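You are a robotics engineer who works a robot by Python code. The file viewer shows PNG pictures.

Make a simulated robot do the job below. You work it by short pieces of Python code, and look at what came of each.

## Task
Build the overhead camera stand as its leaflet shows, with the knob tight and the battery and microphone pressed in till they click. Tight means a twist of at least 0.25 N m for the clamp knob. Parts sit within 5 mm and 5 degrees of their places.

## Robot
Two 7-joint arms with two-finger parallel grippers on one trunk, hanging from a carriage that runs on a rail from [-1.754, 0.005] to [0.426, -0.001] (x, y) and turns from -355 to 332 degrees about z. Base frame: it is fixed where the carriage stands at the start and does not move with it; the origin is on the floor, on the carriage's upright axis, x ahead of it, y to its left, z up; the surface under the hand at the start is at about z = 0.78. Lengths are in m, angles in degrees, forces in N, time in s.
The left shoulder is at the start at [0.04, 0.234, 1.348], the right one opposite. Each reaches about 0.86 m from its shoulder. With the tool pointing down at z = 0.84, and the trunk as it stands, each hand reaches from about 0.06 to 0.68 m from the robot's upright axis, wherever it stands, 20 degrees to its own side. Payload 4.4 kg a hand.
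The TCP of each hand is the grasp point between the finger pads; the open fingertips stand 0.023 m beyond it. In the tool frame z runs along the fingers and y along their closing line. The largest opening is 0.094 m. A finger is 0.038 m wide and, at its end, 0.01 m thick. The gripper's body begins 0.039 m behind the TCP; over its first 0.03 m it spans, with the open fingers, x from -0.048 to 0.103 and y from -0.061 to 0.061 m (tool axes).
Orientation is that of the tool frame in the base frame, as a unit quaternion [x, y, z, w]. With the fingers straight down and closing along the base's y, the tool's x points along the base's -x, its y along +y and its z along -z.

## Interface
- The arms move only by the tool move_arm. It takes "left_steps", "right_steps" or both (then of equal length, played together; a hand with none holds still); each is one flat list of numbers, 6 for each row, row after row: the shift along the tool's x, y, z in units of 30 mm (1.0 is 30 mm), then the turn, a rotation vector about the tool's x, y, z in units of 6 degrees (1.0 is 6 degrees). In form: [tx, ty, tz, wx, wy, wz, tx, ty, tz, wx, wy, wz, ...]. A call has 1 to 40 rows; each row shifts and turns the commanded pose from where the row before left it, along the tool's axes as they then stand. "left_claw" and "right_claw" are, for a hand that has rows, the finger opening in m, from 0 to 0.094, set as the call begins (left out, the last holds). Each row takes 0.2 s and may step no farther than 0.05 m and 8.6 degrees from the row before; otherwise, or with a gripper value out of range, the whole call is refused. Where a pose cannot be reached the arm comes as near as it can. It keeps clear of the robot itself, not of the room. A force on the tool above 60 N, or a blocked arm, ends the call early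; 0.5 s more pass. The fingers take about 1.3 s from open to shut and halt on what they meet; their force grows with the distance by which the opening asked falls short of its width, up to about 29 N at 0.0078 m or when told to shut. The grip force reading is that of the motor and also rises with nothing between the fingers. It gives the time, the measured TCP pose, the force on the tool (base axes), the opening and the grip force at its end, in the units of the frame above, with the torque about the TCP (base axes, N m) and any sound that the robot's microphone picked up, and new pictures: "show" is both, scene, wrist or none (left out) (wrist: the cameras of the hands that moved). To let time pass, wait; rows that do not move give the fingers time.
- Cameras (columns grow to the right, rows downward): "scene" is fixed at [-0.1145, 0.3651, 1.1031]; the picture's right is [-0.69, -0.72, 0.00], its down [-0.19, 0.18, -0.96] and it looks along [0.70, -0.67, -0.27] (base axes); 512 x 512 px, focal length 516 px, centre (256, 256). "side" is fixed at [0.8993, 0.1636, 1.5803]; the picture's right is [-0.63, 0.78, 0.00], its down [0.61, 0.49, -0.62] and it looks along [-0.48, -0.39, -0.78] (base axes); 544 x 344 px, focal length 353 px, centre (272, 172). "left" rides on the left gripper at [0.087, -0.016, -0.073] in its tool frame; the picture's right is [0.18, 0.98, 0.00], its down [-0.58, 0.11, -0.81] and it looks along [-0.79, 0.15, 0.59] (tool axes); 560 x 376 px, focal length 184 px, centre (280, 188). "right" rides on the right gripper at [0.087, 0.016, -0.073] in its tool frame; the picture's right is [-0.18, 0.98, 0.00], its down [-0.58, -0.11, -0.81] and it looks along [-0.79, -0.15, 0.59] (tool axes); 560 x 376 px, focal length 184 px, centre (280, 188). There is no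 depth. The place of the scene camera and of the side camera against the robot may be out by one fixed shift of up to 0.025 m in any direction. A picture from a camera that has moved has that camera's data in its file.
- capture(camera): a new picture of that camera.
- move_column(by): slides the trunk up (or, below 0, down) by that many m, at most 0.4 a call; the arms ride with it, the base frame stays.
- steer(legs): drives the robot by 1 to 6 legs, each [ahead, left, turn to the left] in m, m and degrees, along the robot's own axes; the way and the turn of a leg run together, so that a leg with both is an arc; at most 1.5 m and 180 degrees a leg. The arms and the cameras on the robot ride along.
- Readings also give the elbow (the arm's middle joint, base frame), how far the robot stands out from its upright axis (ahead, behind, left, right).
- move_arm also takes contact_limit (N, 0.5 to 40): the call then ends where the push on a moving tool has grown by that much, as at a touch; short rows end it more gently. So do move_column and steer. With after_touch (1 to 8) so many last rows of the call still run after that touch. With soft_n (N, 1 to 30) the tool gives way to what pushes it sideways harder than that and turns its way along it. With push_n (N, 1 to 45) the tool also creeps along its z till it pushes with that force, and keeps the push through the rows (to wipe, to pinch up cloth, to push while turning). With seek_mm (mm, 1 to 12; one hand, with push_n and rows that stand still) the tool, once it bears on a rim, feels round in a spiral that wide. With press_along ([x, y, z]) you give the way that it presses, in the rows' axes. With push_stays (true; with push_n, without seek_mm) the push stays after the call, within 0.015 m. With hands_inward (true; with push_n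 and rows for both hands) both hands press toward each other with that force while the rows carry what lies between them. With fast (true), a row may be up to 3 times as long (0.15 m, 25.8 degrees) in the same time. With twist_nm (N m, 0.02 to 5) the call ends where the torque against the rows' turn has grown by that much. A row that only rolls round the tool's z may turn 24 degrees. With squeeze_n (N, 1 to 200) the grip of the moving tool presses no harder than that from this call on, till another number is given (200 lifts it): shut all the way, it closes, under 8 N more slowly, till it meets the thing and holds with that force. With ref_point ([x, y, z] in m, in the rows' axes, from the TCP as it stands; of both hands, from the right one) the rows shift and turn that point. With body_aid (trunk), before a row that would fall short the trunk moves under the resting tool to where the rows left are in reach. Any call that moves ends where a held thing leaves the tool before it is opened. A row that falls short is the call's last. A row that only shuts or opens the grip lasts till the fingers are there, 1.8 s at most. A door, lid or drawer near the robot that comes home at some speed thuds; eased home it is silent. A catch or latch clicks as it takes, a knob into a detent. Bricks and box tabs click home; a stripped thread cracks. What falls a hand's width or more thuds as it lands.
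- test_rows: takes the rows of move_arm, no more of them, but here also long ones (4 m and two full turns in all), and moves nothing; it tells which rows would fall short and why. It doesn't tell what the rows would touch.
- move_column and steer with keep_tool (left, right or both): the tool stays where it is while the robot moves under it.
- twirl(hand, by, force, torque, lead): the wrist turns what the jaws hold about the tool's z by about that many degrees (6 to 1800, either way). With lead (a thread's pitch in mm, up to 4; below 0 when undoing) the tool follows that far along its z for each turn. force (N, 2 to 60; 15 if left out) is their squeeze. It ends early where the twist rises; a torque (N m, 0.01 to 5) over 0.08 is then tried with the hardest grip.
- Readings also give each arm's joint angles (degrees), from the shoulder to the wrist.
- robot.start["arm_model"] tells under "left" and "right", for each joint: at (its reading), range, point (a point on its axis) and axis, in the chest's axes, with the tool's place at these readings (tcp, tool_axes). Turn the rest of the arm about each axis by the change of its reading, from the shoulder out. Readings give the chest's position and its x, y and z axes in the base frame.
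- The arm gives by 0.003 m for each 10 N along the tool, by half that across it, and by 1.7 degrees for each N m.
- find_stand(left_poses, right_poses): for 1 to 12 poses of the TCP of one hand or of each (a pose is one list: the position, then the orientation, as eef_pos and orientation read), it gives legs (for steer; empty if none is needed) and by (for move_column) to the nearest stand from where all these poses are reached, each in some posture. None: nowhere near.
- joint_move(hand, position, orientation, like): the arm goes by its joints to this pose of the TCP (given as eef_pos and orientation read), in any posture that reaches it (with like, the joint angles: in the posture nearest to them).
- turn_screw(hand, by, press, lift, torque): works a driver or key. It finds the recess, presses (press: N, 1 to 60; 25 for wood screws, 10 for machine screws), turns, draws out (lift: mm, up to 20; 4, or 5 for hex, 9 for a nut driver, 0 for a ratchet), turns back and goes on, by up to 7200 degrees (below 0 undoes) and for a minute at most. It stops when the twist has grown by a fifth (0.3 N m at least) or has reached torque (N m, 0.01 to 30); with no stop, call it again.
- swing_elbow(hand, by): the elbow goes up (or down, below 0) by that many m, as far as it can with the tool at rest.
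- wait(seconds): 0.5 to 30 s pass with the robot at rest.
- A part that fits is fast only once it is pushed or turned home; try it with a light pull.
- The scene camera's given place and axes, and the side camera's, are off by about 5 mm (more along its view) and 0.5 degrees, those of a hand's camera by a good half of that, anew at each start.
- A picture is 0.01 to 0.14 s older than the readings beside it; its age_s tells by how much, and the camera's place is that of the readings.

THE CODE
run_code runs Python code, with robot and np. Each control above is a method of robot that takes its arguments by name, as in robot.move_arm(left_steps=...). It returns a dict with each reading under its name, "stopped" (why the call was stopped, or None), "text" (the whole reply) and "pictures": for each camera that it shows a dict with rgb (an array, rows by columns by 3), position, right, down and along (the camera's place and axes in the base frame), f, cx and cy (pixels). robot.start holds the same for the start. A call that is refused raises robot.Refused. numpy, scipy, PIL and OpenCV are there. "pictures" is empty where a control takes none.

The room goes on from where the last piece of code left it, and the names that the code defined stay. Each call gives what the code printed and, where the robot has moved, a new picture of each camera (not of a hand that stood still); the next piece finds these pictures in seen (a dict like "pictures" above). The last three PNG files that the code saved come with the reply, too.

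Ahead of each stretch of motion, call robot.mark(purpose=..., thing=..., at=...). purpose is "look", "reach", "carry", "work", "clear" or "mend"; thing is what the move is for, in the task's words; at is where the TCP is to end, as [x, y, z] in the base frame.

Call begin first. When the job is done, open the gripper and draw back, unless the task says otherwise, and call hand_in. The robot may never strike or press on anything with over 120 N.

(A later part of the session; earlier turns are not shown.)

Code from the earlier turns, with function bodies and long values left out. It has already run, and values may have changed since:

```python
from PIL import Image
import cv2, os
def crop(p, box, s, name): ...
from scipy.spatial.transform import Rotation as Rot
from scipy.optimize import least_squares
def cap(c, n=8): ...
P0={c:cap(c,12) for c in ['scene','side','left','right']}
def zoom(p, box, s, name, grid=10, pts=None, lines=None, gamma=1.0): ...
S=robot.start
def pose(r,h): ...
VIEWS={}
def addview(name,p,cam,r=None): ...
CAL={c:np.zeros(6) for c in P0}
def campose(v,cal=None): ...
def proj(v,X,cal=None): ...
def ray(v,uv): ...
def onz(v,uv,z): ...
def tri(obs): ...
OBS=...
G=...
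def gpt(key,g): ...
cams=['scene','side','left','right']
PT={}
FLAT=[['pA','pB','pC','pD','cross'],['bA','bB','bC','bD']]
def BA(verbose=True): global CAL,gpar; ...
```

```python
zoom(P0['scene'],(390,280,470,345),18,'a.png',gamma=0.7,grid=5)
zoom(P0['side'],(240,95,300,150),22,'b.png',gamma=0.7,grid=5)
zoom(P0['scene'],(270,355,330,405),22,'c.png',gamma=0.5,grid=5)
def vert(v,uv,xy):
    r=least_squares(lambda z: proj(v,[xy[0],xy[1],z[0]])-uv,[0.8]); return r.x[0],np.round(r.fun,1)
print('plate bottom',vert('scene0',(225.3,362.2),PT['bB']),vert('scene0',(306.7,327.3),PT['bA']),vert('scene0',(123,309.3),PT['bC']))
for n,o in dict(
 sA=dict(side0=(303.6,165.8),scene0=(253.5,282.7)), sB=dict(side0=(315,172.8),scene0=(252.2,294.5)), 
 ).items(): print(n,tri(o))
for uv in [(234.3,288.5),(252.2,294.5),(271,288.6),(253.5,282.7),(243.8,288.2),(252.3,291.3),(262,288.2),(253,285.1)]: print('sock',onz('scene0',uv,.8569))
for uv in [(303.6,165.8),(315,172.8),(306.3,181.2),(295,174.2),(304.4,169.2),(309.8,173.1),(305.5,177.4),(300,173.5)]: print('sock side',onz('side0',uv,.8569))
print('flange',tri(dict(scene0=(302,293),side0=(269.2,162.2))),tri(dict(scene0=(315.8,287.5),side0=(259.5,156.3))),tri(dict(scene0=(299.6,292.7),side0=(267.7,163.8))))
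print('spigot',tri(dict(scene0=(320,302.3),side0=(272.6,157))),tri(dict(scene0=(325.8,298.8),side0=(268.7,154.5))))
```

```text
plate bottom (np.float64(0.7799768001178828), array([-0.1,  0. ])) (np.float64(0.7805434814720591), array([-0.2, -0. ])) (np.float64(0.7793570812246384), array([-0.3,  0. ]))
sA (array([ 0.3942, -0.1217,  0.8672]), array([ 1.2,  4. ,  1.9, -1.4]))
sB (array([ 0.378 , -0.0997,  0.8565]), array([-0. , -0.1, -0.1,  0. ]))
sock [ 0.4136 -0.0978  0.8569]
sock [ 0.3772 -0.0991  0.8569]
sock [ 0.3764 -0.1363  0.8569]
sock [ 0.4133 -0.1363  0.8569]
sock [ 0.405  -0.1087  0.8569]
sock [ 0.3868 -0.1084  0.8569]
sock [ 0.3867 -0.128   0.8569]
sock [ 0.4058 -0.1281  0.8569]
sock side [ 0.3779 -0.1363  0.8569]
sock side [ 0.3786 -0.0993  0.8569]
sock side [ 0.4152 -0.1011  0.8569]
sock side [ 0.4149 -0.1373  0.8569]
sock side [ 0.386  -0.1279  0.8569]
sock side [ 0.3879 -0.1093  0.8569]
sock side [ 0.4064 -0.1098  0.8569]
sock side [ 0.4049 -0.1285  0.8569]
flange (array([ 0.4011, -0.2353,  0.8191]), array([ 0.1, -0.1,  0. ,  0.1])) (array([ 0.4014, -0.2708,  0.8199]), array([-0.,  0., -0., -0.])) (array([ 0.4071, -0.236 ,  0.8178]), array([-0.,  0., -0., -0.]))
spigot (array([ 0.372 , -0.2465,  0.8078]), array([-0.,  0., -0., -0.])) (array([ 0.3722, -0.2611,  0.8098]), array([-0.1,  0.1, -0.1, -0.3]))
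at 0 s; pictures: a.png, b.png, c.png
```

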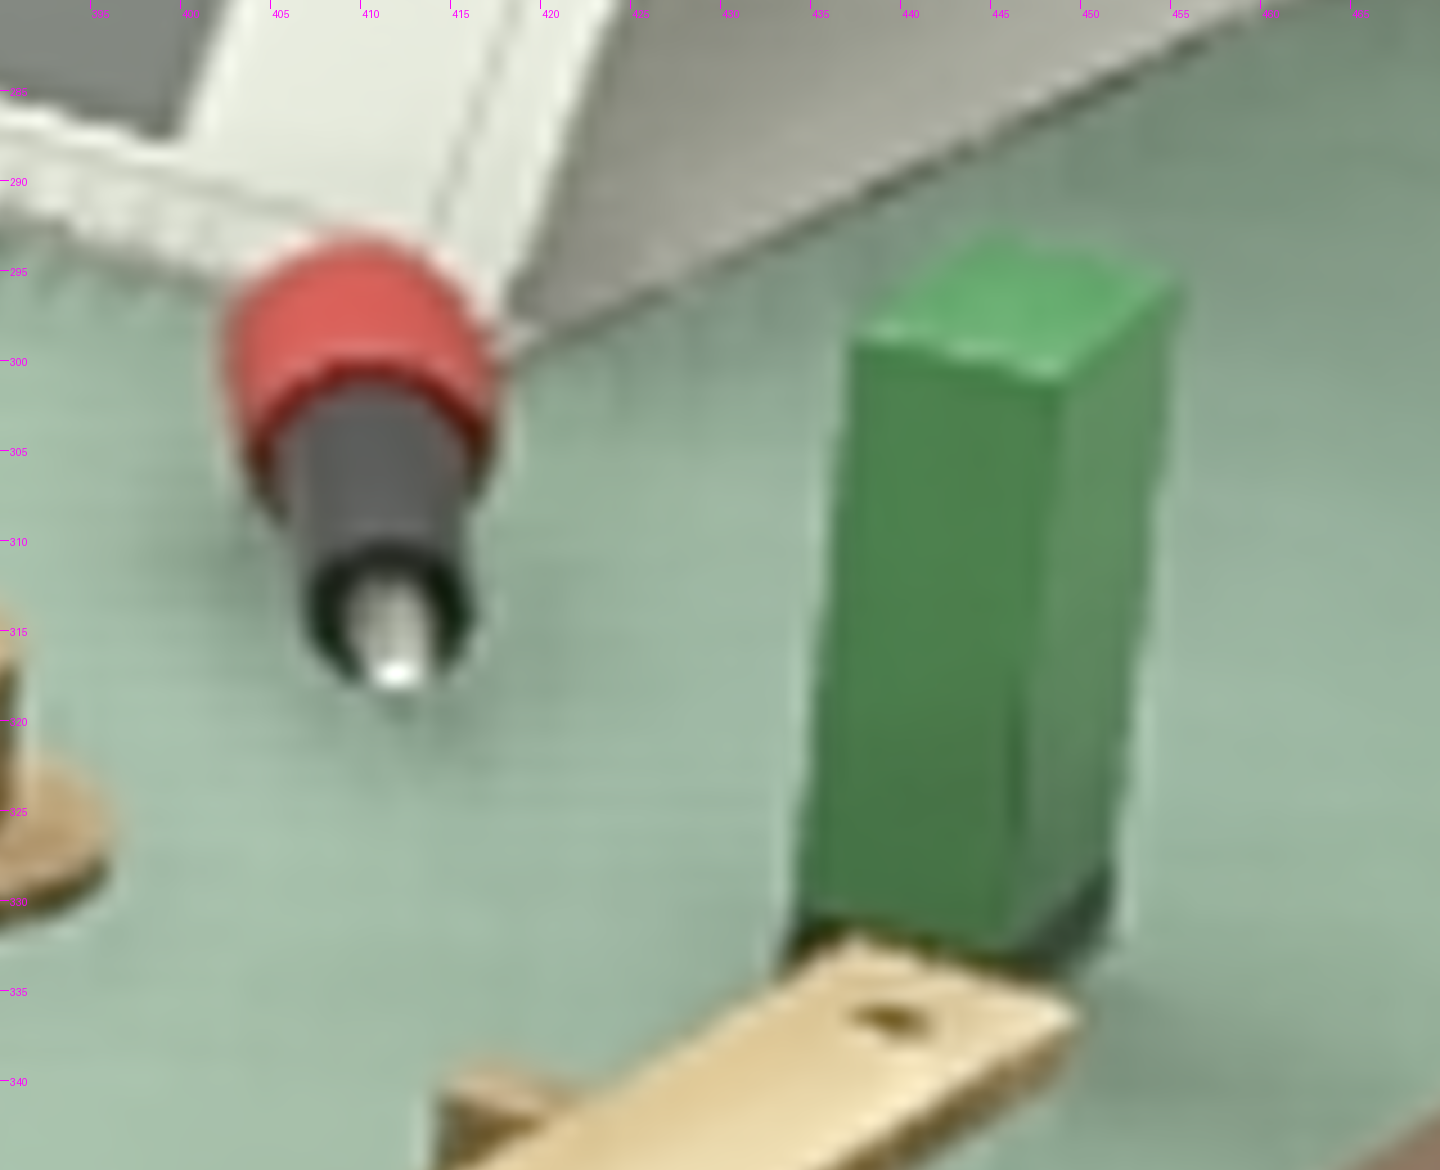

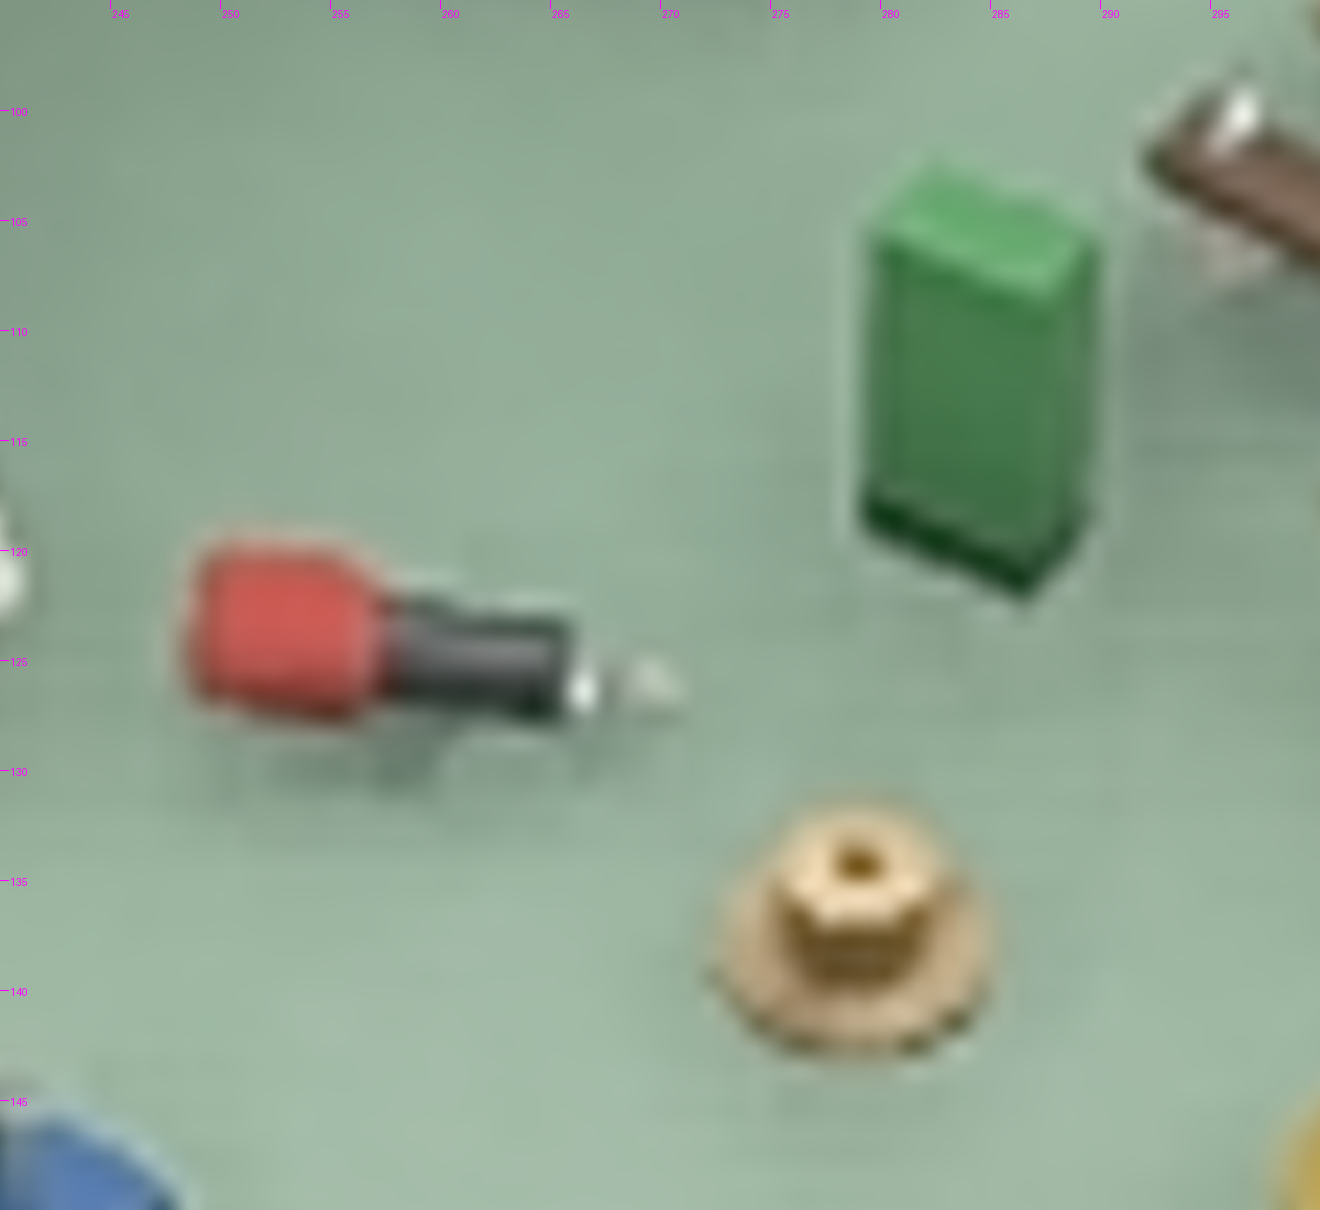

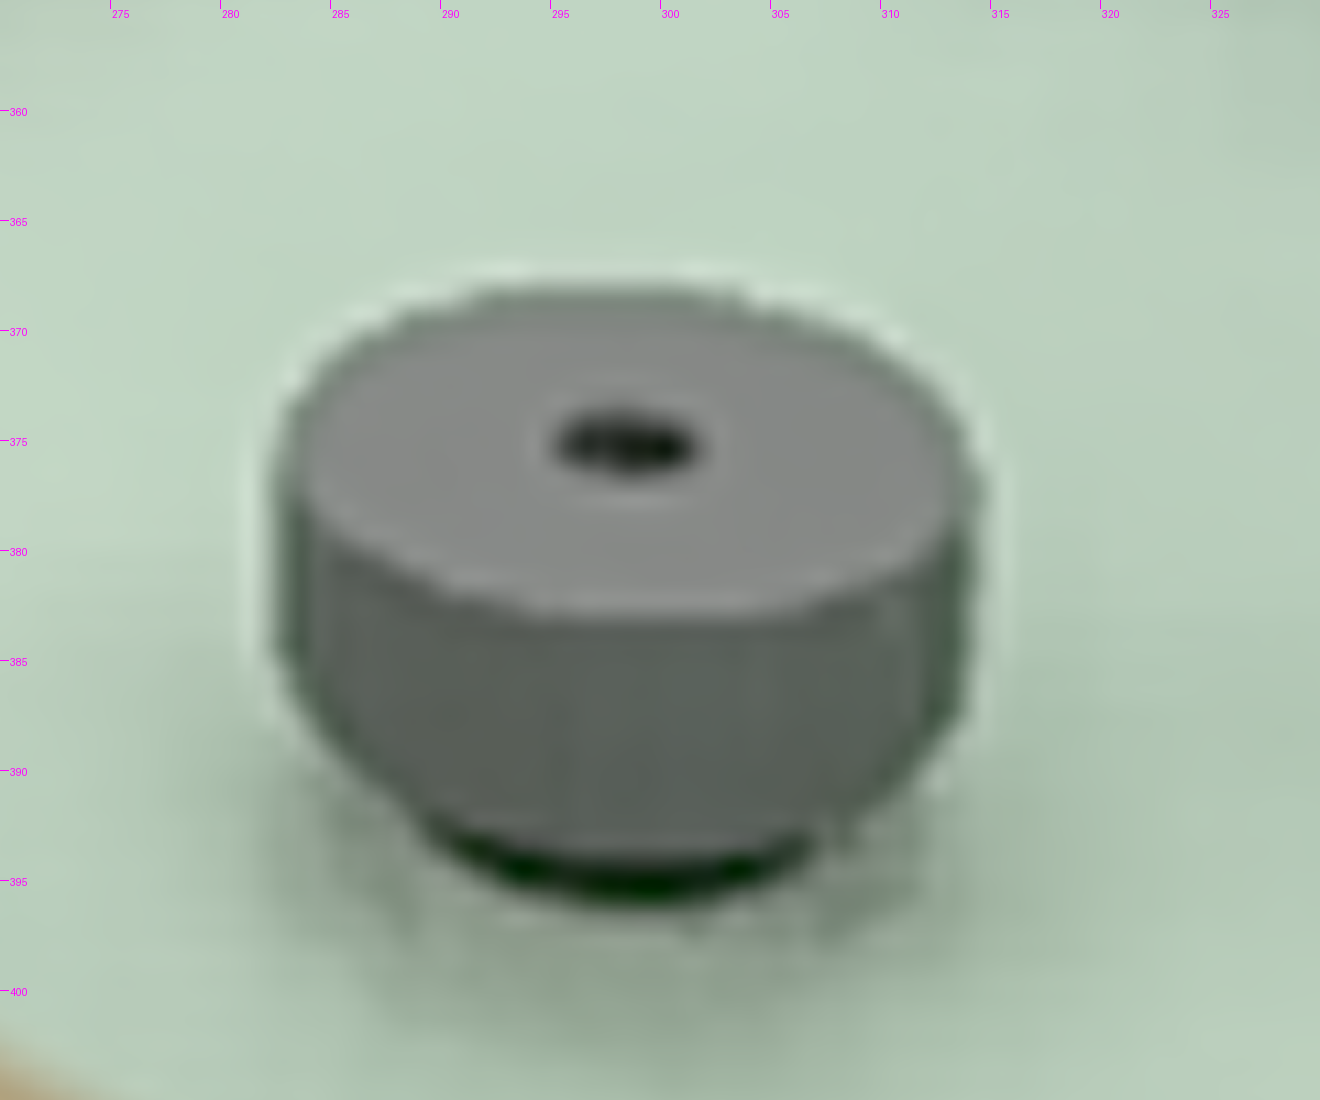

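```python
def z1(x,y): return (390+x/18,280+y/18)
def z2(x,y): return (240+x/22,95+y/22)
print('bat top', )
for a,b in [((850,335),(1050,300)),((1058,382),(1103,240)),((1188,282),(932,158)),((985,228),(865,228))]:
    print(tri(dict(scene0=z1(*a),side0=z2(*b))))
print('mic tip',tri(dict(scene0=z1(397,680),side0=z2(680,690))))
print('mic body end',tri(dict(scene0=z1(390,615),side0=z2(570,672))))
print('mic head/body',tri(dict(scene0=z1(372,455),side0=z2(385,650))))
print('mic head end',tri(dict(scene0=z1(355,340),side0=z2(190,620))))
print('wood thing',tri(dict(scene0=(384,315),side0=z2(858,862))))
print('knob',tri(dict(scene0=(298.5,375.2),side0=(352.6,165.6))), onz('scene0',(298.5,375.2),.80),onz('scene0',(282.6,375.5),.80),onz('scene0',(314.4,375.5),.80))
print('cw',onz('scene0',(325,327),.8092),onz('scene0',(356,327),.8092))
print('ring',[onz('side0',uv,.8167) for uv in [(212.5,279),(258.2,279),(235.5,257.8),(235.5,302.7),(226.2,279.5),(244.1,279.5)]])
print('leaflet TL',tri(dict(scene0=(300,138),side0=(60,107.7))),'TR',tri(dict(scene0=(471.5,146.7),side0=(193,39))),'BR',tri(dict(scene0=(417,299),side0=(241,122))))
print('arm ring',[onz('side0',uv,.792) for uv in [(173.6,198),(204.3,195),(190,183),(187,209)]])
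print('arm thick',tri(dict(scene0=(345.8,297.8),side0=(248,149.3))),tri(dict(scene0=(354,294.7),side0=(242.7,145.4))))
print('rest',tri(dict(scene0=(292.5,304.5),side0=(262.3,173))),tri(dict(scene0=(227,281.3),side0=(221,212.8))))
print('bottle',tri(dict(scene0=(101,228),side0=(163,317))))
print('tray',tri(dict(scene0=(210,244.5),side0=(131,236))),tri(dict(scene0=(146,242),side0=(114,299))))
print('slat',tri(dict(scene0=z1(888,1018),side0=(305.3,118.2))),tri(dict(scene0=(383.4,370),side0=(377.5,131.8))))
def rectify(v,TL,TR,BL,name,W=1500,H=1100,box=(0,0,1,1)):
    a,b=np.meshgrid(np.linspace(box[0],box[2],W),np.linspace(box[1],box[3],H))
    X=TL+a[...,None]*(TR-TL)+b[...,None]*(BL-TL); uv=proj(v,X).astype(np.float32)-.5
    im=cv2.remap(VIEWS[v]['rgb'],uv[...,0],uv[...,1],cv2.INTER_CUBIC); Image.fromarray(im).save(name)
TL=tri(dict(scene0=(300,138),side0=(60,107.7)))[0]; BL=PT['leafBL']; BR=tri(dict(scene0=(417,299),side0=(241,122)))[0]; TR=TL+BR-BL
print(TL,TR,BL,BR)
rectify('scene0',TL,TR,BL,'a.png'); rectify('right0',TL,TR,BL,'b.png'); rectify('left0',TL,TR,BL,'c.png')
```

```text
bat top
(array([ 0.2088, -0.3166,  0.8403]), array([ 0., -0.,  0.,  0.]))
(array([ 0.1925, -0.3196,  0.8397]), array([-0.1,  0.1, -0. , -0.2]))
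(array([ 0.1952, -0.3484,  0.8405]), array([-0.,  0., -0., -0.]))
(array([ 0.2126, -0.3472,  0.8408]), array([-0.1,  0.1, -0. , -0.3]))
mic tip (array([ 0.26  , -0.3431,  0.7867]), array([-0.,  0., -0., -0.]))
mic body end (array([ 0.2683, -0.3568,  0.7869]), array([ 0.1, -0.1,  0. ,  0.3]))
mic head/body (array([ 0.2837, -0.3792,  0.7918]), array([-0.1,  0.1, -0. , -0.2]))
mic head end (array([ 0.299 , -0.4031,  0.7932]), array([ 0.1, -0.1,  0. ,  0.1]))
wood thing (array([ 0.2815, -0.2936,  0.7992]), array([ 0. , -0. ,  0. ,  0.1]))
knob (array([ 0.2476, -0.0525,  0.7992]), array([-0.1,  0.1, -0.1, -0.3])) [ 0.2467 -0.0516  0.8   ] [ 0.2594 -0.0372  0.8   ] [ 0.2329 -0.0649  0.8   ]
cw [ 0.3021 -0.1714  0.8092] [ 0.2714 -0.2036  0.8092]
ring [array([ 0.742 , -0.1216,  0.8167]), array([ 0.6783, -0.0422,  0.8167]), array([ 0.6726, -0.1158,  0.8167]), array([ 0.7485, -0.0464,  0.8167]), array([ 0.7238, -0.097 ,  0.8167]), array([ 0.6988, -0.0659,  0.8167])]
leaflet TL (array([ 0.719 , -0.5857,  1.0447]), array([ 0.3, -0.4,  0. ,  0.5])) TR (array([ 0.3055, -0.5888,  1.0383]), array([-1.9,  3. ,  0.5, -5.5])) BR (array([ 0.302 , -0.4343,  0.7838]), array([-0.1,  0.1, -0. , -0.3]))
arm ring [array([ 0.6422, -0.3721,  0.792 ]), array([ 0.5836, -0.3145,  0.792 ]), array([ 0.5799, -0.3747,  0.792 ]), array([ 0.6436, -0.3179,  0.792 ])]
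arm thick (array([ 0.383 , -0.3326,  0.7906]), array([ 0., -0.,  0.,  0.])) (array([ 0.3816, -0.3551,  0.7912]), array([ 0.1, -0. ,  0. ,  0.1]))
rest (array([ 0.4261, -0.2407,  0.7905]), array([ 0.1, -0. ,  0. ,  0.1])) (array([ 0.5954, -0.2408,  0.7906]), array([-0.1,  0. , -0. , -0.1]))
bottle (array([ 0.8662, -0.1255,  0.8678]), array([-1. ,  0.5, -0.5, -1. ]))
tray (array([ 0.7879, -0.3569,  0.8073]), array([ 0.2, -0.1,  0.1,  0.2])) (array([ 0.9065, -0.26  ,  0.8083]), array([ 0.2, -0.1,  0.1,  0.2]))
slat (array([ 0.1773, -0.2687,  0.8049]), array([ 0., -0.,  0.,  0.])) (array([ 0.1319, -0.0494,  0.8518]), array([-0.4,  0.4, -0.4, -1.5]))
[ 0.719  -0.5857  1.0447] [ 0.3003 -0.5831  1.0448] [ 0.7207 -0.4369  0.7837] [ 0.302  -0.4343  0.7838]
at 0 s; pictures: a.png, b.png, c.png
```

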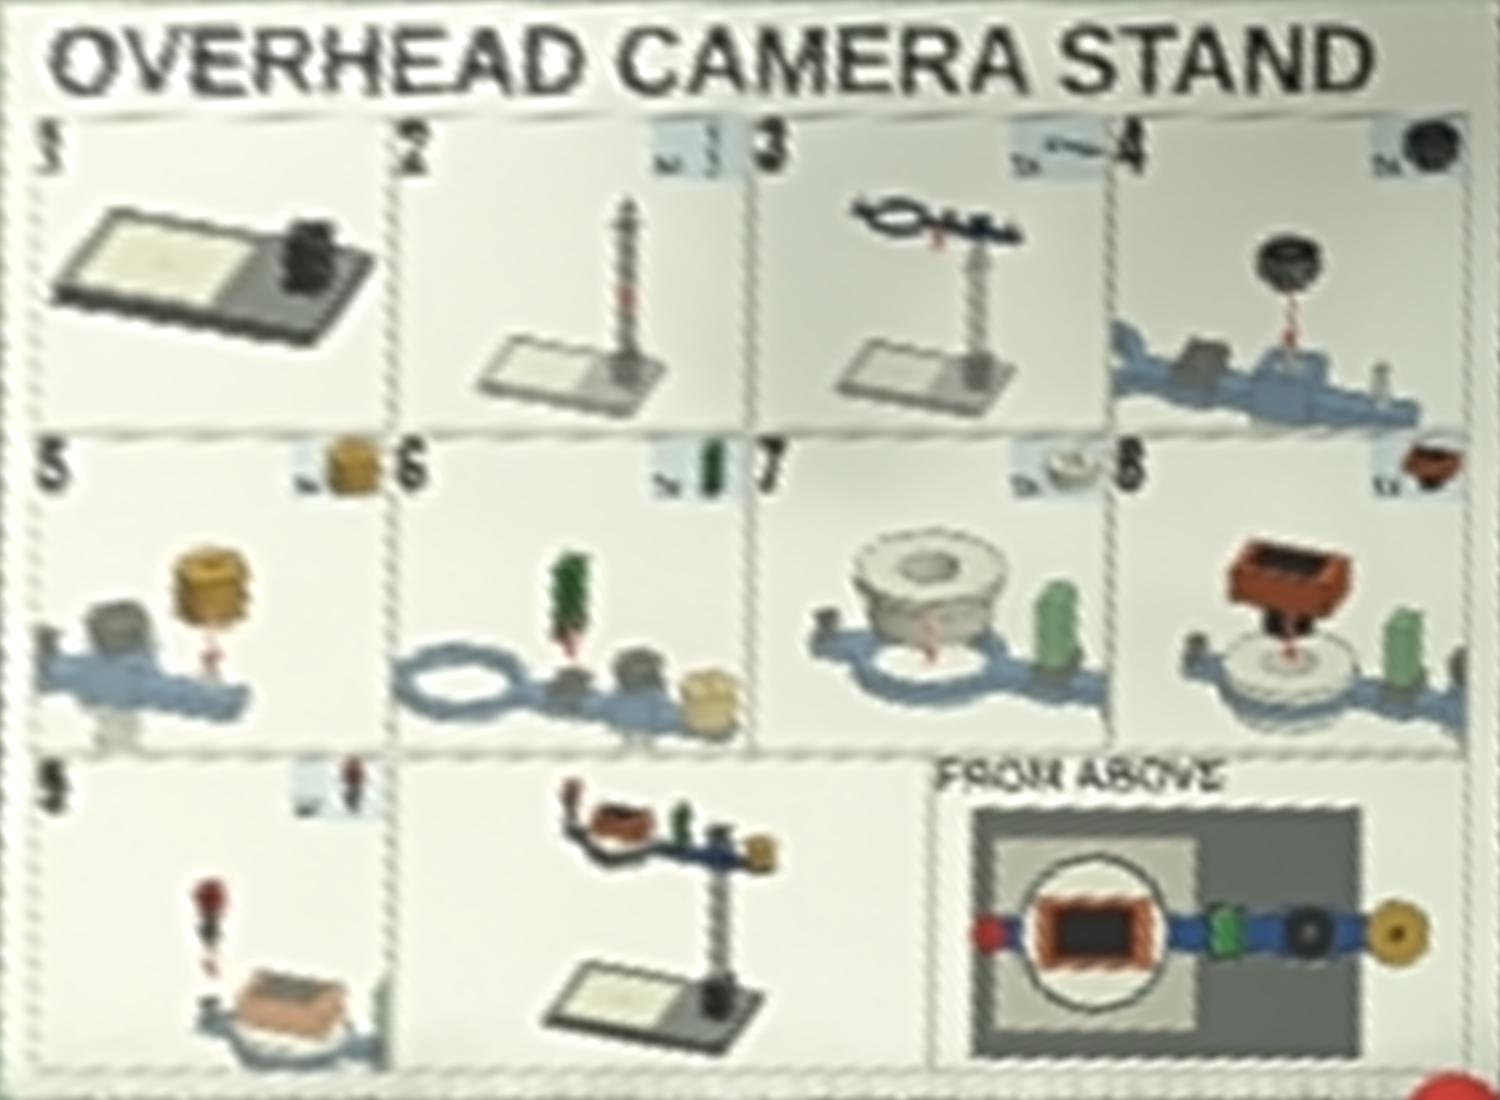

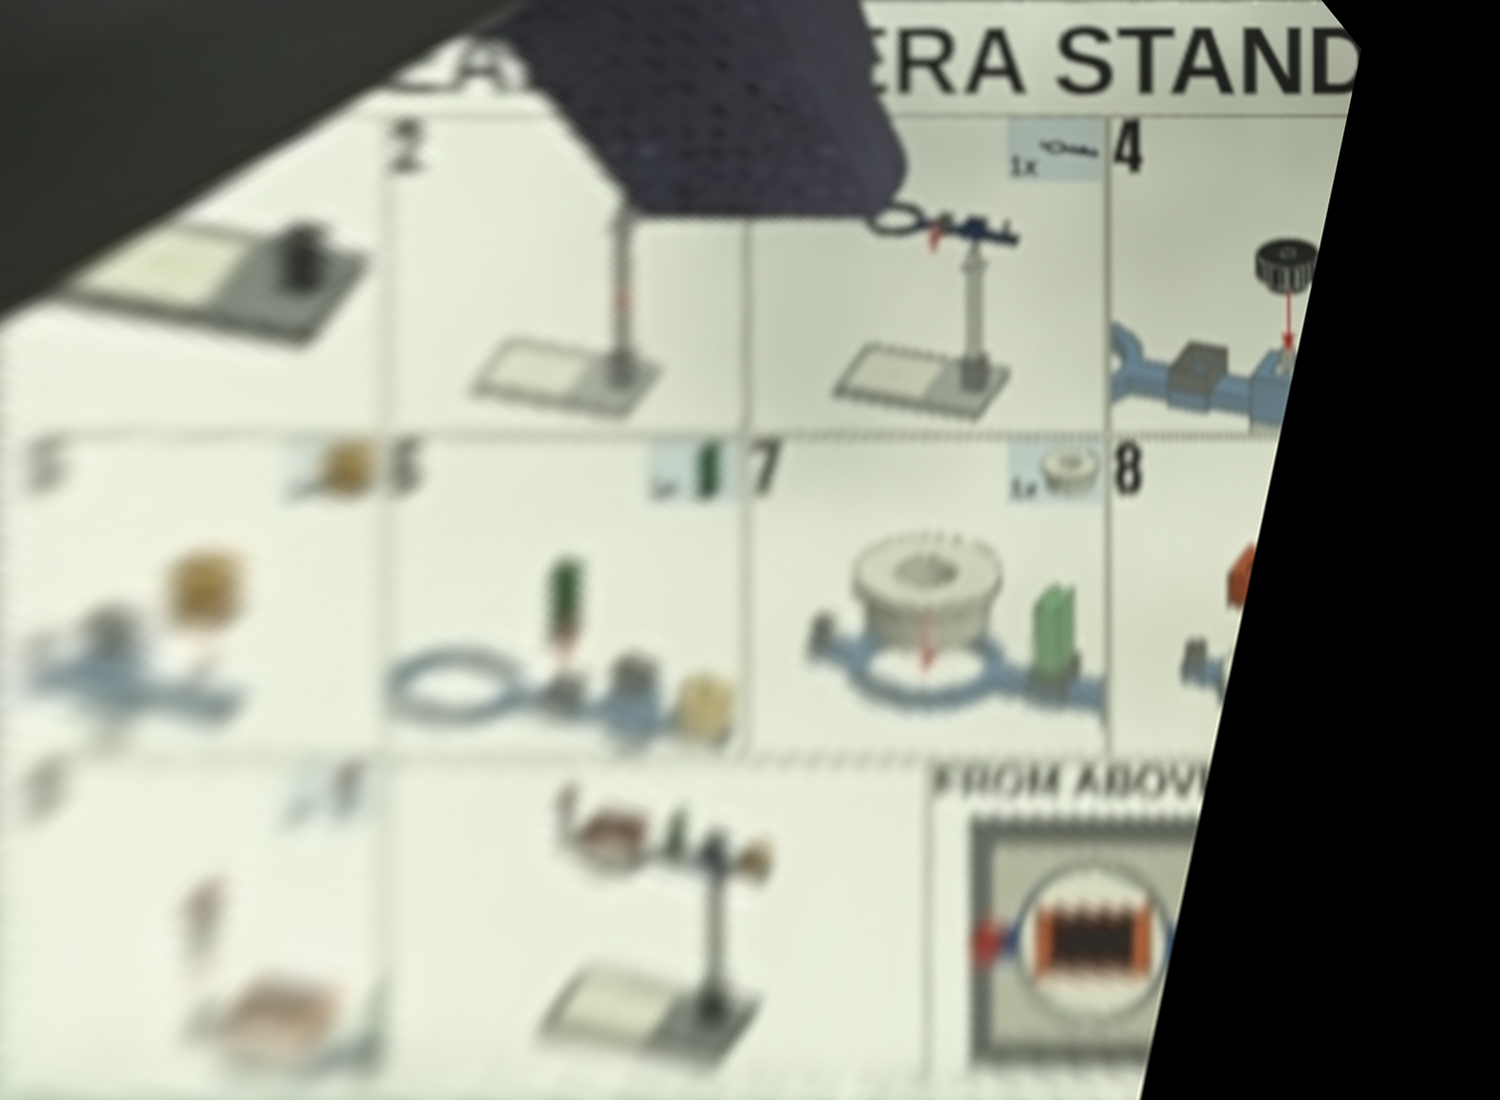

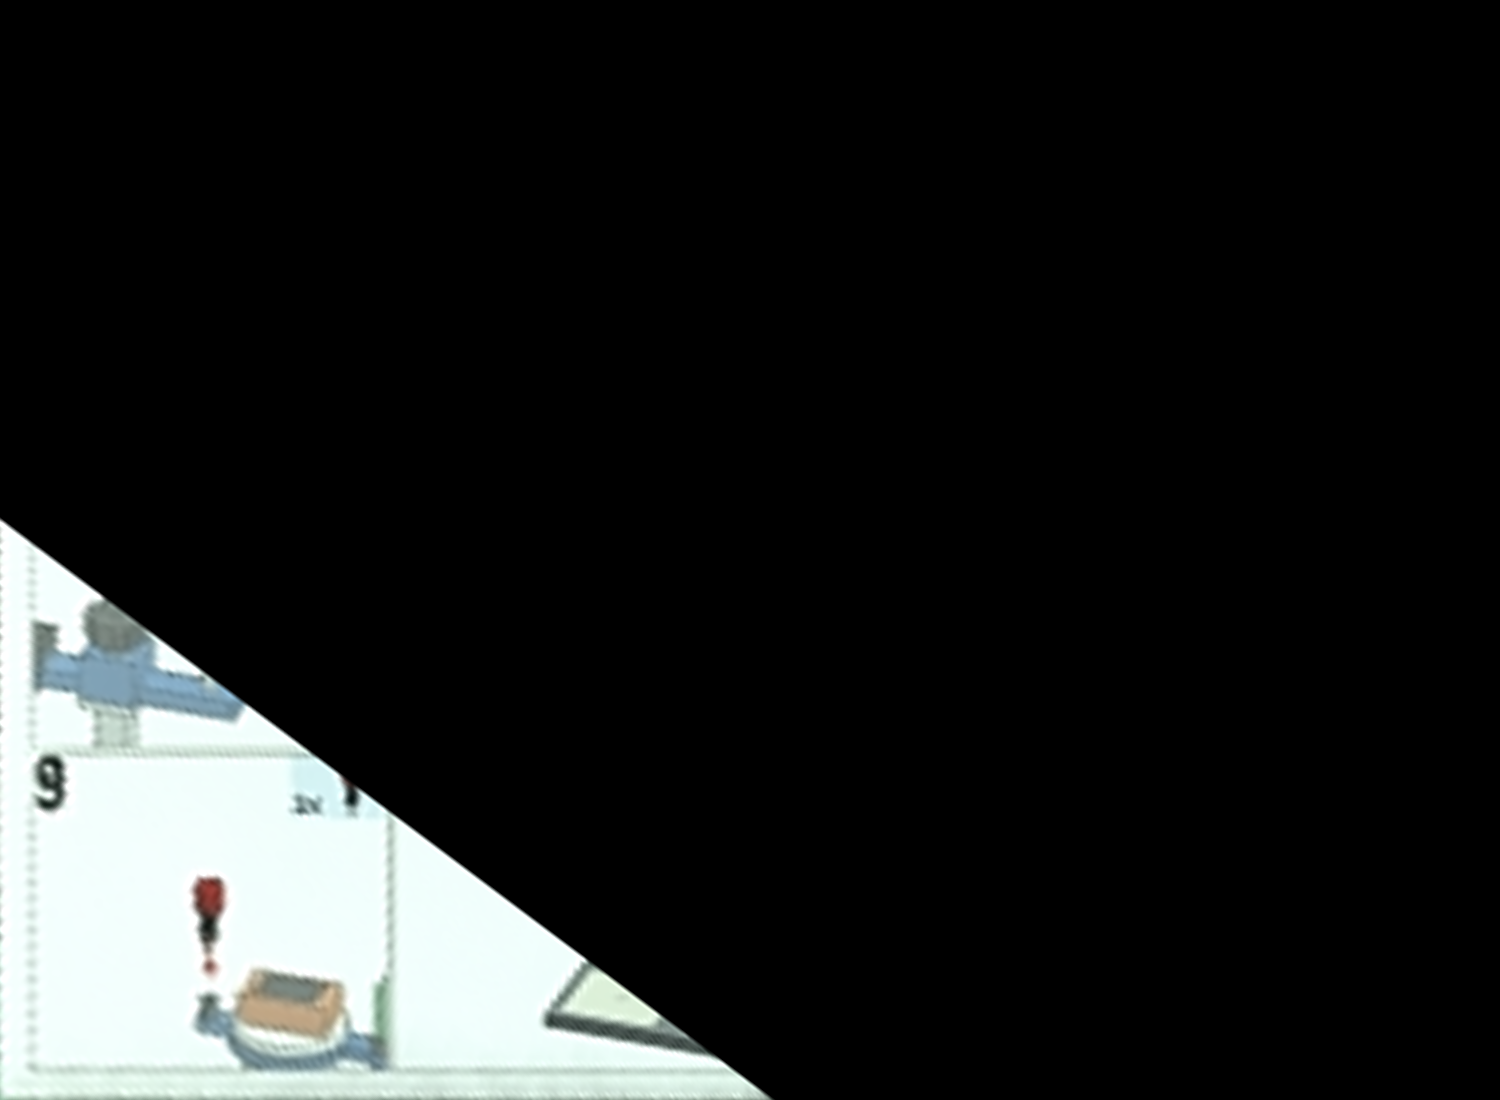

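```python
from scipy.spatial.transform import Slerp
LAST=dict(S)
def upd(r):
    global LAST
    LAST={**LAST,**r}; return r
def cur(h): return pose(LAST,h)
def Rz(d): return Rot.from_euler('z',d,degrees=True).as_matrix()
def Ry(d): return Rot.from_euler('y',d,degrees=True).as_matrix()
def Rx(d): return Rot.from_euler('x',d,degrees=True).as_matrix()
RD=np.diag([-1.,1,-1])
def down(yaw=0): return Rz(yaw)@RD
def rv(R): return np.degrees(Rot.from_matrix(R).as_rotvec())
def dense(start,wps,blend=0.04,step=.04,ang=7.5):
    W=[(np.array(p,float),R) for p,R in [start]+list(wps)]
    L=[max(np.linalg.norm(b[0]-a[0])/step,np.linalg.norm(rv(a[1].T@b[1]))/ang,1e-6) for a,b in zip(W,W[1:])]
    T=np.concatenate([[0],np.cumsum(L)]); sl=Slerp(T,Rot.from_matrix([w[1] for w in W])); Pp=np.array([w[0] for w in W])
    lin=lambda t:(np.array([np.interp(t,T,Pp[:,k]) for k in range(3)]),sl(np.clip(t,0,T[-1])))
    def f(t):
        for i in range(1,len(W)-1):
            b=min(blend/step,L[i-1]*.5,L[i]*.5)
            if abs(t-T[i])<b:
                u=(t-T[i]+b)/(2*b); p0,r0=lin(T[i]-b+u*b); p1,r1=lin(T[i]+u*b)
                return p0+(p1-p0)*u,(r0*Rot.from_rotvec(u*(r0.inv()*r1).as_rotvec())).as_matrix()
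        p,r=lin(t); return p,r.as_matrix()
    return f,T[-1]
def timing(n):
    w=np.ones(n)
    if n>=5: w[0]=.45; w[1]=.85; w[-2]=.7; w[-1]=.3
    elif n>=3: w[0]=.7; w[-1]=.5
    return np.concatenate([[0],np.cumsum(w)])/w.sum()
def nrows(T):
    n=1
    while np.diff(timing(n)).max()*T>1.0001: n+=1
    return n
def torows(poses):
    rows=[]
    for (p0,R0),(p1,R1) in zip(poses,poses[1:]): rows+=list(R0.T@(p1-p0)/.03)+list(rv(R0.T@R1)/6)
    return [float(x) for x in rows]
PLAN={}
def plan(left=None,right=None,blend=.04,step=.04,ang=7.5,n=None,starts={}):
    F={h:dense(starts.get(h,cur(h)),w,blend,step,ang) for h,w in(('left',left),('right',right)) if w}
    n=max(n or 1,max(nrows(T) for f,T in F.values())); out={}
    for h,(f,T) in F.items():
        PLAN[h]=[f(t*T) for t in timing(n)]; out[h+'_steps']=torows(PLAN[h])
    return out
def rep(r,hs=('left','right')):
    print('t',r['t'],'stopped:',r['stopped'])
    for h in hs:
        p,R=pose(r,h); print(h,p,'z',R[:,2].round(3),'x',R[:,0].round(3),'F',r[h+'_force'],'T',r[h+'_ft_torque'],'w',r[h+'_grip_width'],'g',r[h+'_gripper_force'],'q',r[h+'_joint angles'],'elb',r[h+'_elbow'])
    ex={k:v for k,v in r.items() if k not in S}
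    print('chest',r['chest position'],ex)
def go(**kw):
    r=upd(robot.move_arm(**kw)); rep(r,[h for h in('left','right') if h+'_steps' in kw]); return r
AM=S['arm_model']
def fk(h,q):
    m=AM[h]; R=np.eye(3); t=np.zeros(3); pts=[]
    for i in range(7):
        p=np.array(m['point'][i]); a=np.array(m['axis'][i]); a=a/np.linalg.norm(a); pts.append(R@p+t)
        Ri=Rot.from_rotvec(a*np.radians(q[i]-m['at'][i])).as_matrix(); t=t+R@(p-Ri@p); R=R@Ri
    return R@np.array(m['tcp'])+t,R@np.array(m['tool_axes']).T,np.array(pts)
def ik(h,p,R,q0,chest=(0,0,1.348),yaw=0):
    rg=np.array(AM[h]['range']); p=Rz(-yaw)@(np.array(p)-chest); R=Rz(-yaw)@R; q0=np.clip(q0,rg[:,0]+1,rg[:,1]-1)
    def res(q):
        a,B,_=fk(h,q); return np.concatenate([(a-p)*1000,rv(R.T@B)*5,(q-q0)*.01,((q-rg.mean(1))/(rg[:,1]-rg[:,0])*2)**5*1.0])
    r=least_squares(res,q0,bounds=(rg[:,0],rg[:,1])); return r.x,np.linalg.norm(r.fun[:6]),Rz(yaw)@fk(h,r.x)[2][3]+chest
RH=np.array([[0,0,1],[1,0,0],[0,1,0]],float).T  # x up, y=+x, z=+y
print(np.linalg.det(RH))
for dz in (0,.06,.12):
  print('dz',dz)
  q=np.array(S['right_joint angles'])
  for nm,p,R in [('col',(.495,-.254,.811),RD),('ins',(.396,-.129,1.02),RH),('ins2',(.396,-.129,.94),RH),('arm',(.52,-.345,.806),RD),('armpl',(.455,-.119,1.115),RD),('cw',(.287,-.189,.81),RD),('cwpl',(.338,-.119,1.11),RD),('bat',(.2,-.333,.83),RD),('batpl',(.455,-.119,1.13),RD)]:
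    q,e,el=ik('right',p,R,q,(0,0,1.348+dz)); print(nm,q.round(0),round(e,1),el)
  q=np.array(S['left_joint angles'])
  for nm,p,R in [('hov',(.235,-.05,1.0),RD),('knob',(.247,-.052,.806),RD),('knobpl',(.396,-.119,1.115),RD),('knobpl',(.396,-.119,1.115),down(-90))]:
    q,e,el=ik('left',p,R,q,(0,0,1.348+dz)); print(nm,q.round(0),round(e,1),el)
k=plan(left=[((.235,-.045,1.0),RD)],right=[((.495,-.2542,.90),RD),((.495,-.2542,.811),RD)])
print(robot.test_rows(**k)['text'])
```

```text
1.0
dz 0
col [ 27.  29. -47.  76.  40. -79.  31.] 0.0 [ 0.2141 -0.3982  1.058 ]
ins [  2.  25. -15. 103. 112. -71.  98.] 0.0 [ 0.0829 -0.3843  1.0061]
ins2 [  2.  21. -16.  89. 112. -75.  85.] 0.0 [ 0.0819 -0.362   0.997 ]
arm [ 34.  36. -54.  66.  52. -70.  22.] 0.0 [ 0.233  -0.4355  1.0959]
armpl [ 72.  36. -80. 114.  76. -95.  76.] 0.0 [ 0.3485 -0.4273  1.254 ]
cw [ 38.  44. -96. 111.  37. -68.  79.] 0.0 [ 0.2145 -0.4733  1.1163]
cwpl [ 78.  39. -93. 135.  76. -89.  96.] 0.0 [ 0.3438 -0.4458  1.2828]
bat [  38.   68. -107.  121.   29.  -53.   79.] 0.0 [ 0.1374 -0.5696  1.2088]
batpl [ 84.  36. -92. 114.  83. -87.  78.] 0.0 [ 0.3587 -0.4307  1.3139]
hov [ 55.   8. -98. 123.  55. -99. 114.] 0.0 [0.3464 0.2559 1.1316]
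knob [  41.    8. -105.   95.   38.  -78.  100.] 0.0 [0.2806 0.2598 1.0605]
knobpl [ 80.   1. -91.  98.  80. -90.  98.] 0.0 [0.4092 0.2077 1.2831]
knobpl [ 86.   0. -97.  98.  85. -83.   9.] 0.0 [0.4134 0.2051 1.3174]
dz 0.06
col [ 27.  24. -47.  63.  38. -71.  26.] 0.0 [ 0.2175 -0.3666  1.1042]
ins [  2.  22. -15.  93. 112. -75.  88.] 0.0 [ 0.0801 -0.3661  1.0583]
ins2 [  4.  18. -17.  76. 112. -79.  75.] 0.0 [ 0.0934 -0.3434  1.0523]
arm [ 35.  30. -56.  50.  52. -62.  16.] 0.0 [ 0.2464 -0.397   1.1392]
armpl [ 63.  35. -79. 111.  68. -94.  73.] 0.0 [ 0.3336 -0.4225  1.2679]
cw [ 31.  40. -92.  99.  34. -63.  75.] 0.0 [ 0.1971 -0.4517  1.1447]
cwpl [ 67.  39. -92. 132.  66. -89.  93.] 0.0 [ 0.3268 -0.4454  1.2878]
bat [  32.   62. -103.  110.   27.  -48.   78.] 0.0 [ 0.1408 -0.5495  1.2298]
batpl [ 76.  36. -91. 112.  75. -85.  77.] 0.0 [ 0.3521 -0.4274  1.3268]
hov [ 45.  10. -96. 116.  44. -98. 105.] 0.0 [0.3009 0.2695 1.1398]
knob [  33.    7. -100.   84.   32.  -73.   91.] 0.0 [0.2379 0.2516 1.089 ]
knobpl [ 71.   1. -91.  95.  71. -90.  95.] 0.0 [0.3944 0.2079 1.2858]
knobpl [ 78.   0. -99.  95.  77. -82.   7.] 0.0 [0.4058 0.204  1.3276]
dz 0.12
col [ 29.  17. -48.  44.  38. -60.  19.] 0.0 [ 0.2351 -0.3227  1.1591]
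ins [  3.  19. -17.  81. 112. -78.  78.] 0.0 [ 0.0882 -0.3497  1.1136]
ins2 [  8.  15. -19.  59. 113. -82.  63.] 0.0 [ 0.1195 -0.3231  1.1115]
arm [ 40.  16. -61.  16.  63. -48.  -2.] 0.1 [ 0.2886 -0.3098  1.1963]
armpl [ 57.  34. -79. 106.  61. -90.  70.] 0.0 [ 0.3182 -0.4156  1.2919]
cw [ 26.  35. -90.  86.  33. -56.  70.] 0.0 [ 0.1844 -0.4226  1.1765]
cwpl [ 57.  39. -91. 126.  57. -88.  88.] 0.0 [ 0.3028 -0.443   1.2987]
bat [  25.   55. -100.   97.   26.  -43.   76.] 0.0 [ 0.1378 -0.5243  1.2498]
batpl [ 67.  35. -90. 108.  68. -83.  74.] 0.0 [ 0.3402 -0.4213  1.3406]
hov [ 34.  11. -92. 109.  34. -95.  95.] 0.0 [0.248  0.2767 1.1579]
knob [ 25.   4. -94.  69.  27. -66.  83.] 0.0 [0.1962 0.2296 1.1263]
knobpl [ 61.   1. -90.  91.  62. -90.  90.] 0.0 [0.3694 0.2067 1.2894]
knobpl [  70.   -0. -100.   91.   70.  -81.    4.] 0.0 [0.3906 0.2026 1.3366]
every row is in reach
at 0 s; pictures: scene, side
```

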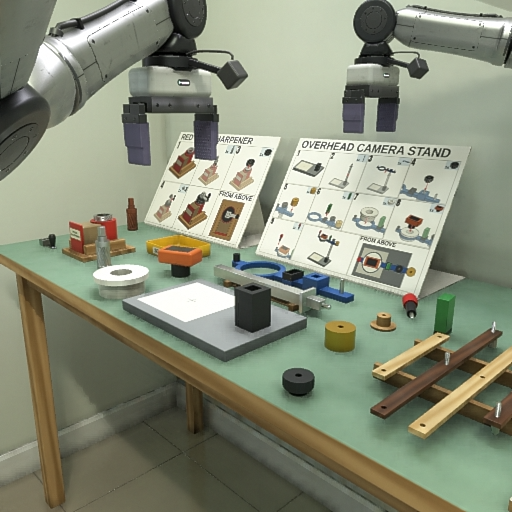

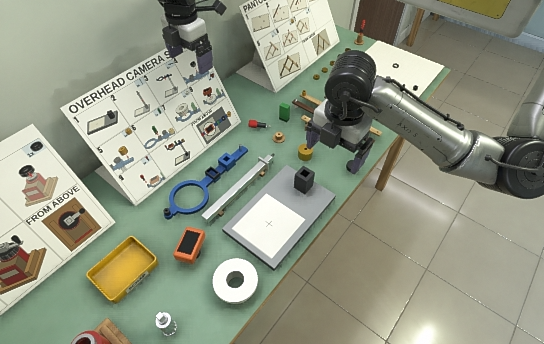

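```python
robot.mark(purpose='reach',thing='column',at=[.495,-.2542,.811])
k=plan(left=[((.24,-.05,1.0),RD)],right=[((.495,-.2542,.94),RD),((.495,-.2542,.865),RD)])
r=go(**k,right_claw=0.05)
print(r['text'])
def snap(tag,cs=('scene','side','left','right'),n=8):
    for c in cs: addview(c+tag,cap(c,n),c,LAST)
snap('1')
def box(c,s,R=np.eye(3)):
    c=np.array(c,float); s=np.array(s)/2; V=lambda a,b,d:c+R@(s*[a,b,d]); L=[]
    for a in(-1,1):
        for b in(-1,1): L+=[[V(-1,a,b),V(1,a,b)],[V(a,-1,b),V(a,1,b)],[V(a,b,-1),V(a,b,1)]]
    return [np.array(l) for l in L]
def circ(c,r,R=np.eye(3)):
    t=np.linspace(0,2*np.pi,49); return [np.array(c)+np.stack([r*np.cos(t),r*np.sin(t),0*t],1)@R.T]
def show(v,bx,s,name,L=(),pts=(),gamma=.8,grid=10):
    zoom(VIEWS[v],bx,s,name,grid=grid,lines=[proj(v,l) for l in L],pts=[proj(v,p) for p in pts],gamma=gamma)
def showat(v,X,half,name,L=(),pts=(),gamma=.8,size=1100):
    u=proj(v,X).round().astype(int); bx=(int(u[0]-half),int(u[1]-half),int(u[0]+half),int(u[1]+half)); s=max(1,round(size/(2*half)))
    print(name,v,'origin',bx[:2],'scale',s); show(v,bx,s,name,L,pts,gamma,grid=10 if half>25 else 5)
show('left1',(0,0,400,240),4,'a.png',pts=list(PT.values()))
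show('right1',(80,0,480,240),4,'b.png',pts=list(PT.values()))
for h,k in(('left','L'),('right','R')):
    v=VIEWS[h+'1']; p,R=v[k]; print(h,R.T@(v['position']-p)); print(R.T@v['Rc'])
```

```text
t 2.7 stopped: None
left [ 0.24   -0.0476  1.0022] z [ 0.    -0.002 -1.   ] x [-1.  0. -0.] F [-1.0, 0.3, 0.5] T [0.02, 0.04, -0.02] w 0.0938 g 0.1 q [53.7, 8.7, -95.3, 122.7, 53.8, -100.3, 112.3] elb [0.3397, 0.2603, 1.1233]
right [ 0.4943 -0.2519  0.8648] z [ 0.    -0.004 -1.   ] x [-1.  0. -0.] F [-0.6, 0.4, -0.2] T [-0.01, 0.02, -0.01] w 0.0498 g 0.1 q [27.6, 31.9, -44.1, 85.7, 41.2, -87.2, 33.3] elb [0.2153, -0.4149, 1.0693]
chest [0.0007, 0.0005, 1.3472] {"left joints allow a turn about the tool's z of": [320.0, -70.0], "right joints allow a turn about the tool's z of": [180.0, -220.0]}
t: 2.7
left_eef_pos: [0.24, -0.0476, 1.0022]
left_orientation: [0.0, 1.0, -0.001, 0.0]
left_force: [-1.0, 0.3, 0.5]
left_ft_torque: [0.02, 0.04, -0.02]
left_grip_width: 0.0938
left_gripper_force: 0.1
left_joint angles: [53.7, 8.7, -95.3, 122.7, 53.8, -100.3, 112.3]
left_elbow: [0.3397, 0.2603, 1.1233]
right_eef_pos: [0.4943, -0.2519, 0.8648]
right_orientation: [0.0, 1.0, -0.002, 0.0]
right_force: [-0.6, 0.4, -0.2]
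right_ft_torque: [-0.01, 0.02, -0.01]
right_grip_width: 0.0498
right_gripper_force: 0.1
right_joint angles: [27.6, 31.9, -44.1, 85.7, 41.2, -87.2, 33.3]
right_elbow: [0.2153, -0.4149, 1.0693]
left joints allow a turn about the tool's z of: [320.0, -70.0]
right joints allow a turn about the tool's z of: [180.0, -220.0]
trunk travel left (down, up): [-0.485, 0.285]
robot x, y, heading: [0.0009, -0.0026, -0.1]
stands out: [0.548, 0.094, 0.33, 0.498]
chest position: [0.0007, 0.0005, 1.3472]
chest axes: [[1.0, 0.0, 0.0], [0.0, 1.0, 0.0001], [0.0, -0.0001, 1.0]]
left [ 0.0856 -0.0165 -0.0739]
[[ 0.1855 -0.5812 -0.7923]
 [ 0.9826  0.1082  0.1507]
 [-0.0018 -0.8065  0.5912]]
right [ 0.0876  0.0157 -0.0734]
[[-0.1829 -0.5815 -0.7927]
 [ 0.9831 -0.1099 -0.1462]
 [-0.0021 -0.8061  0.5918]]
at 3 s; pictures: scene, right, left, side, a.png, b.png
```

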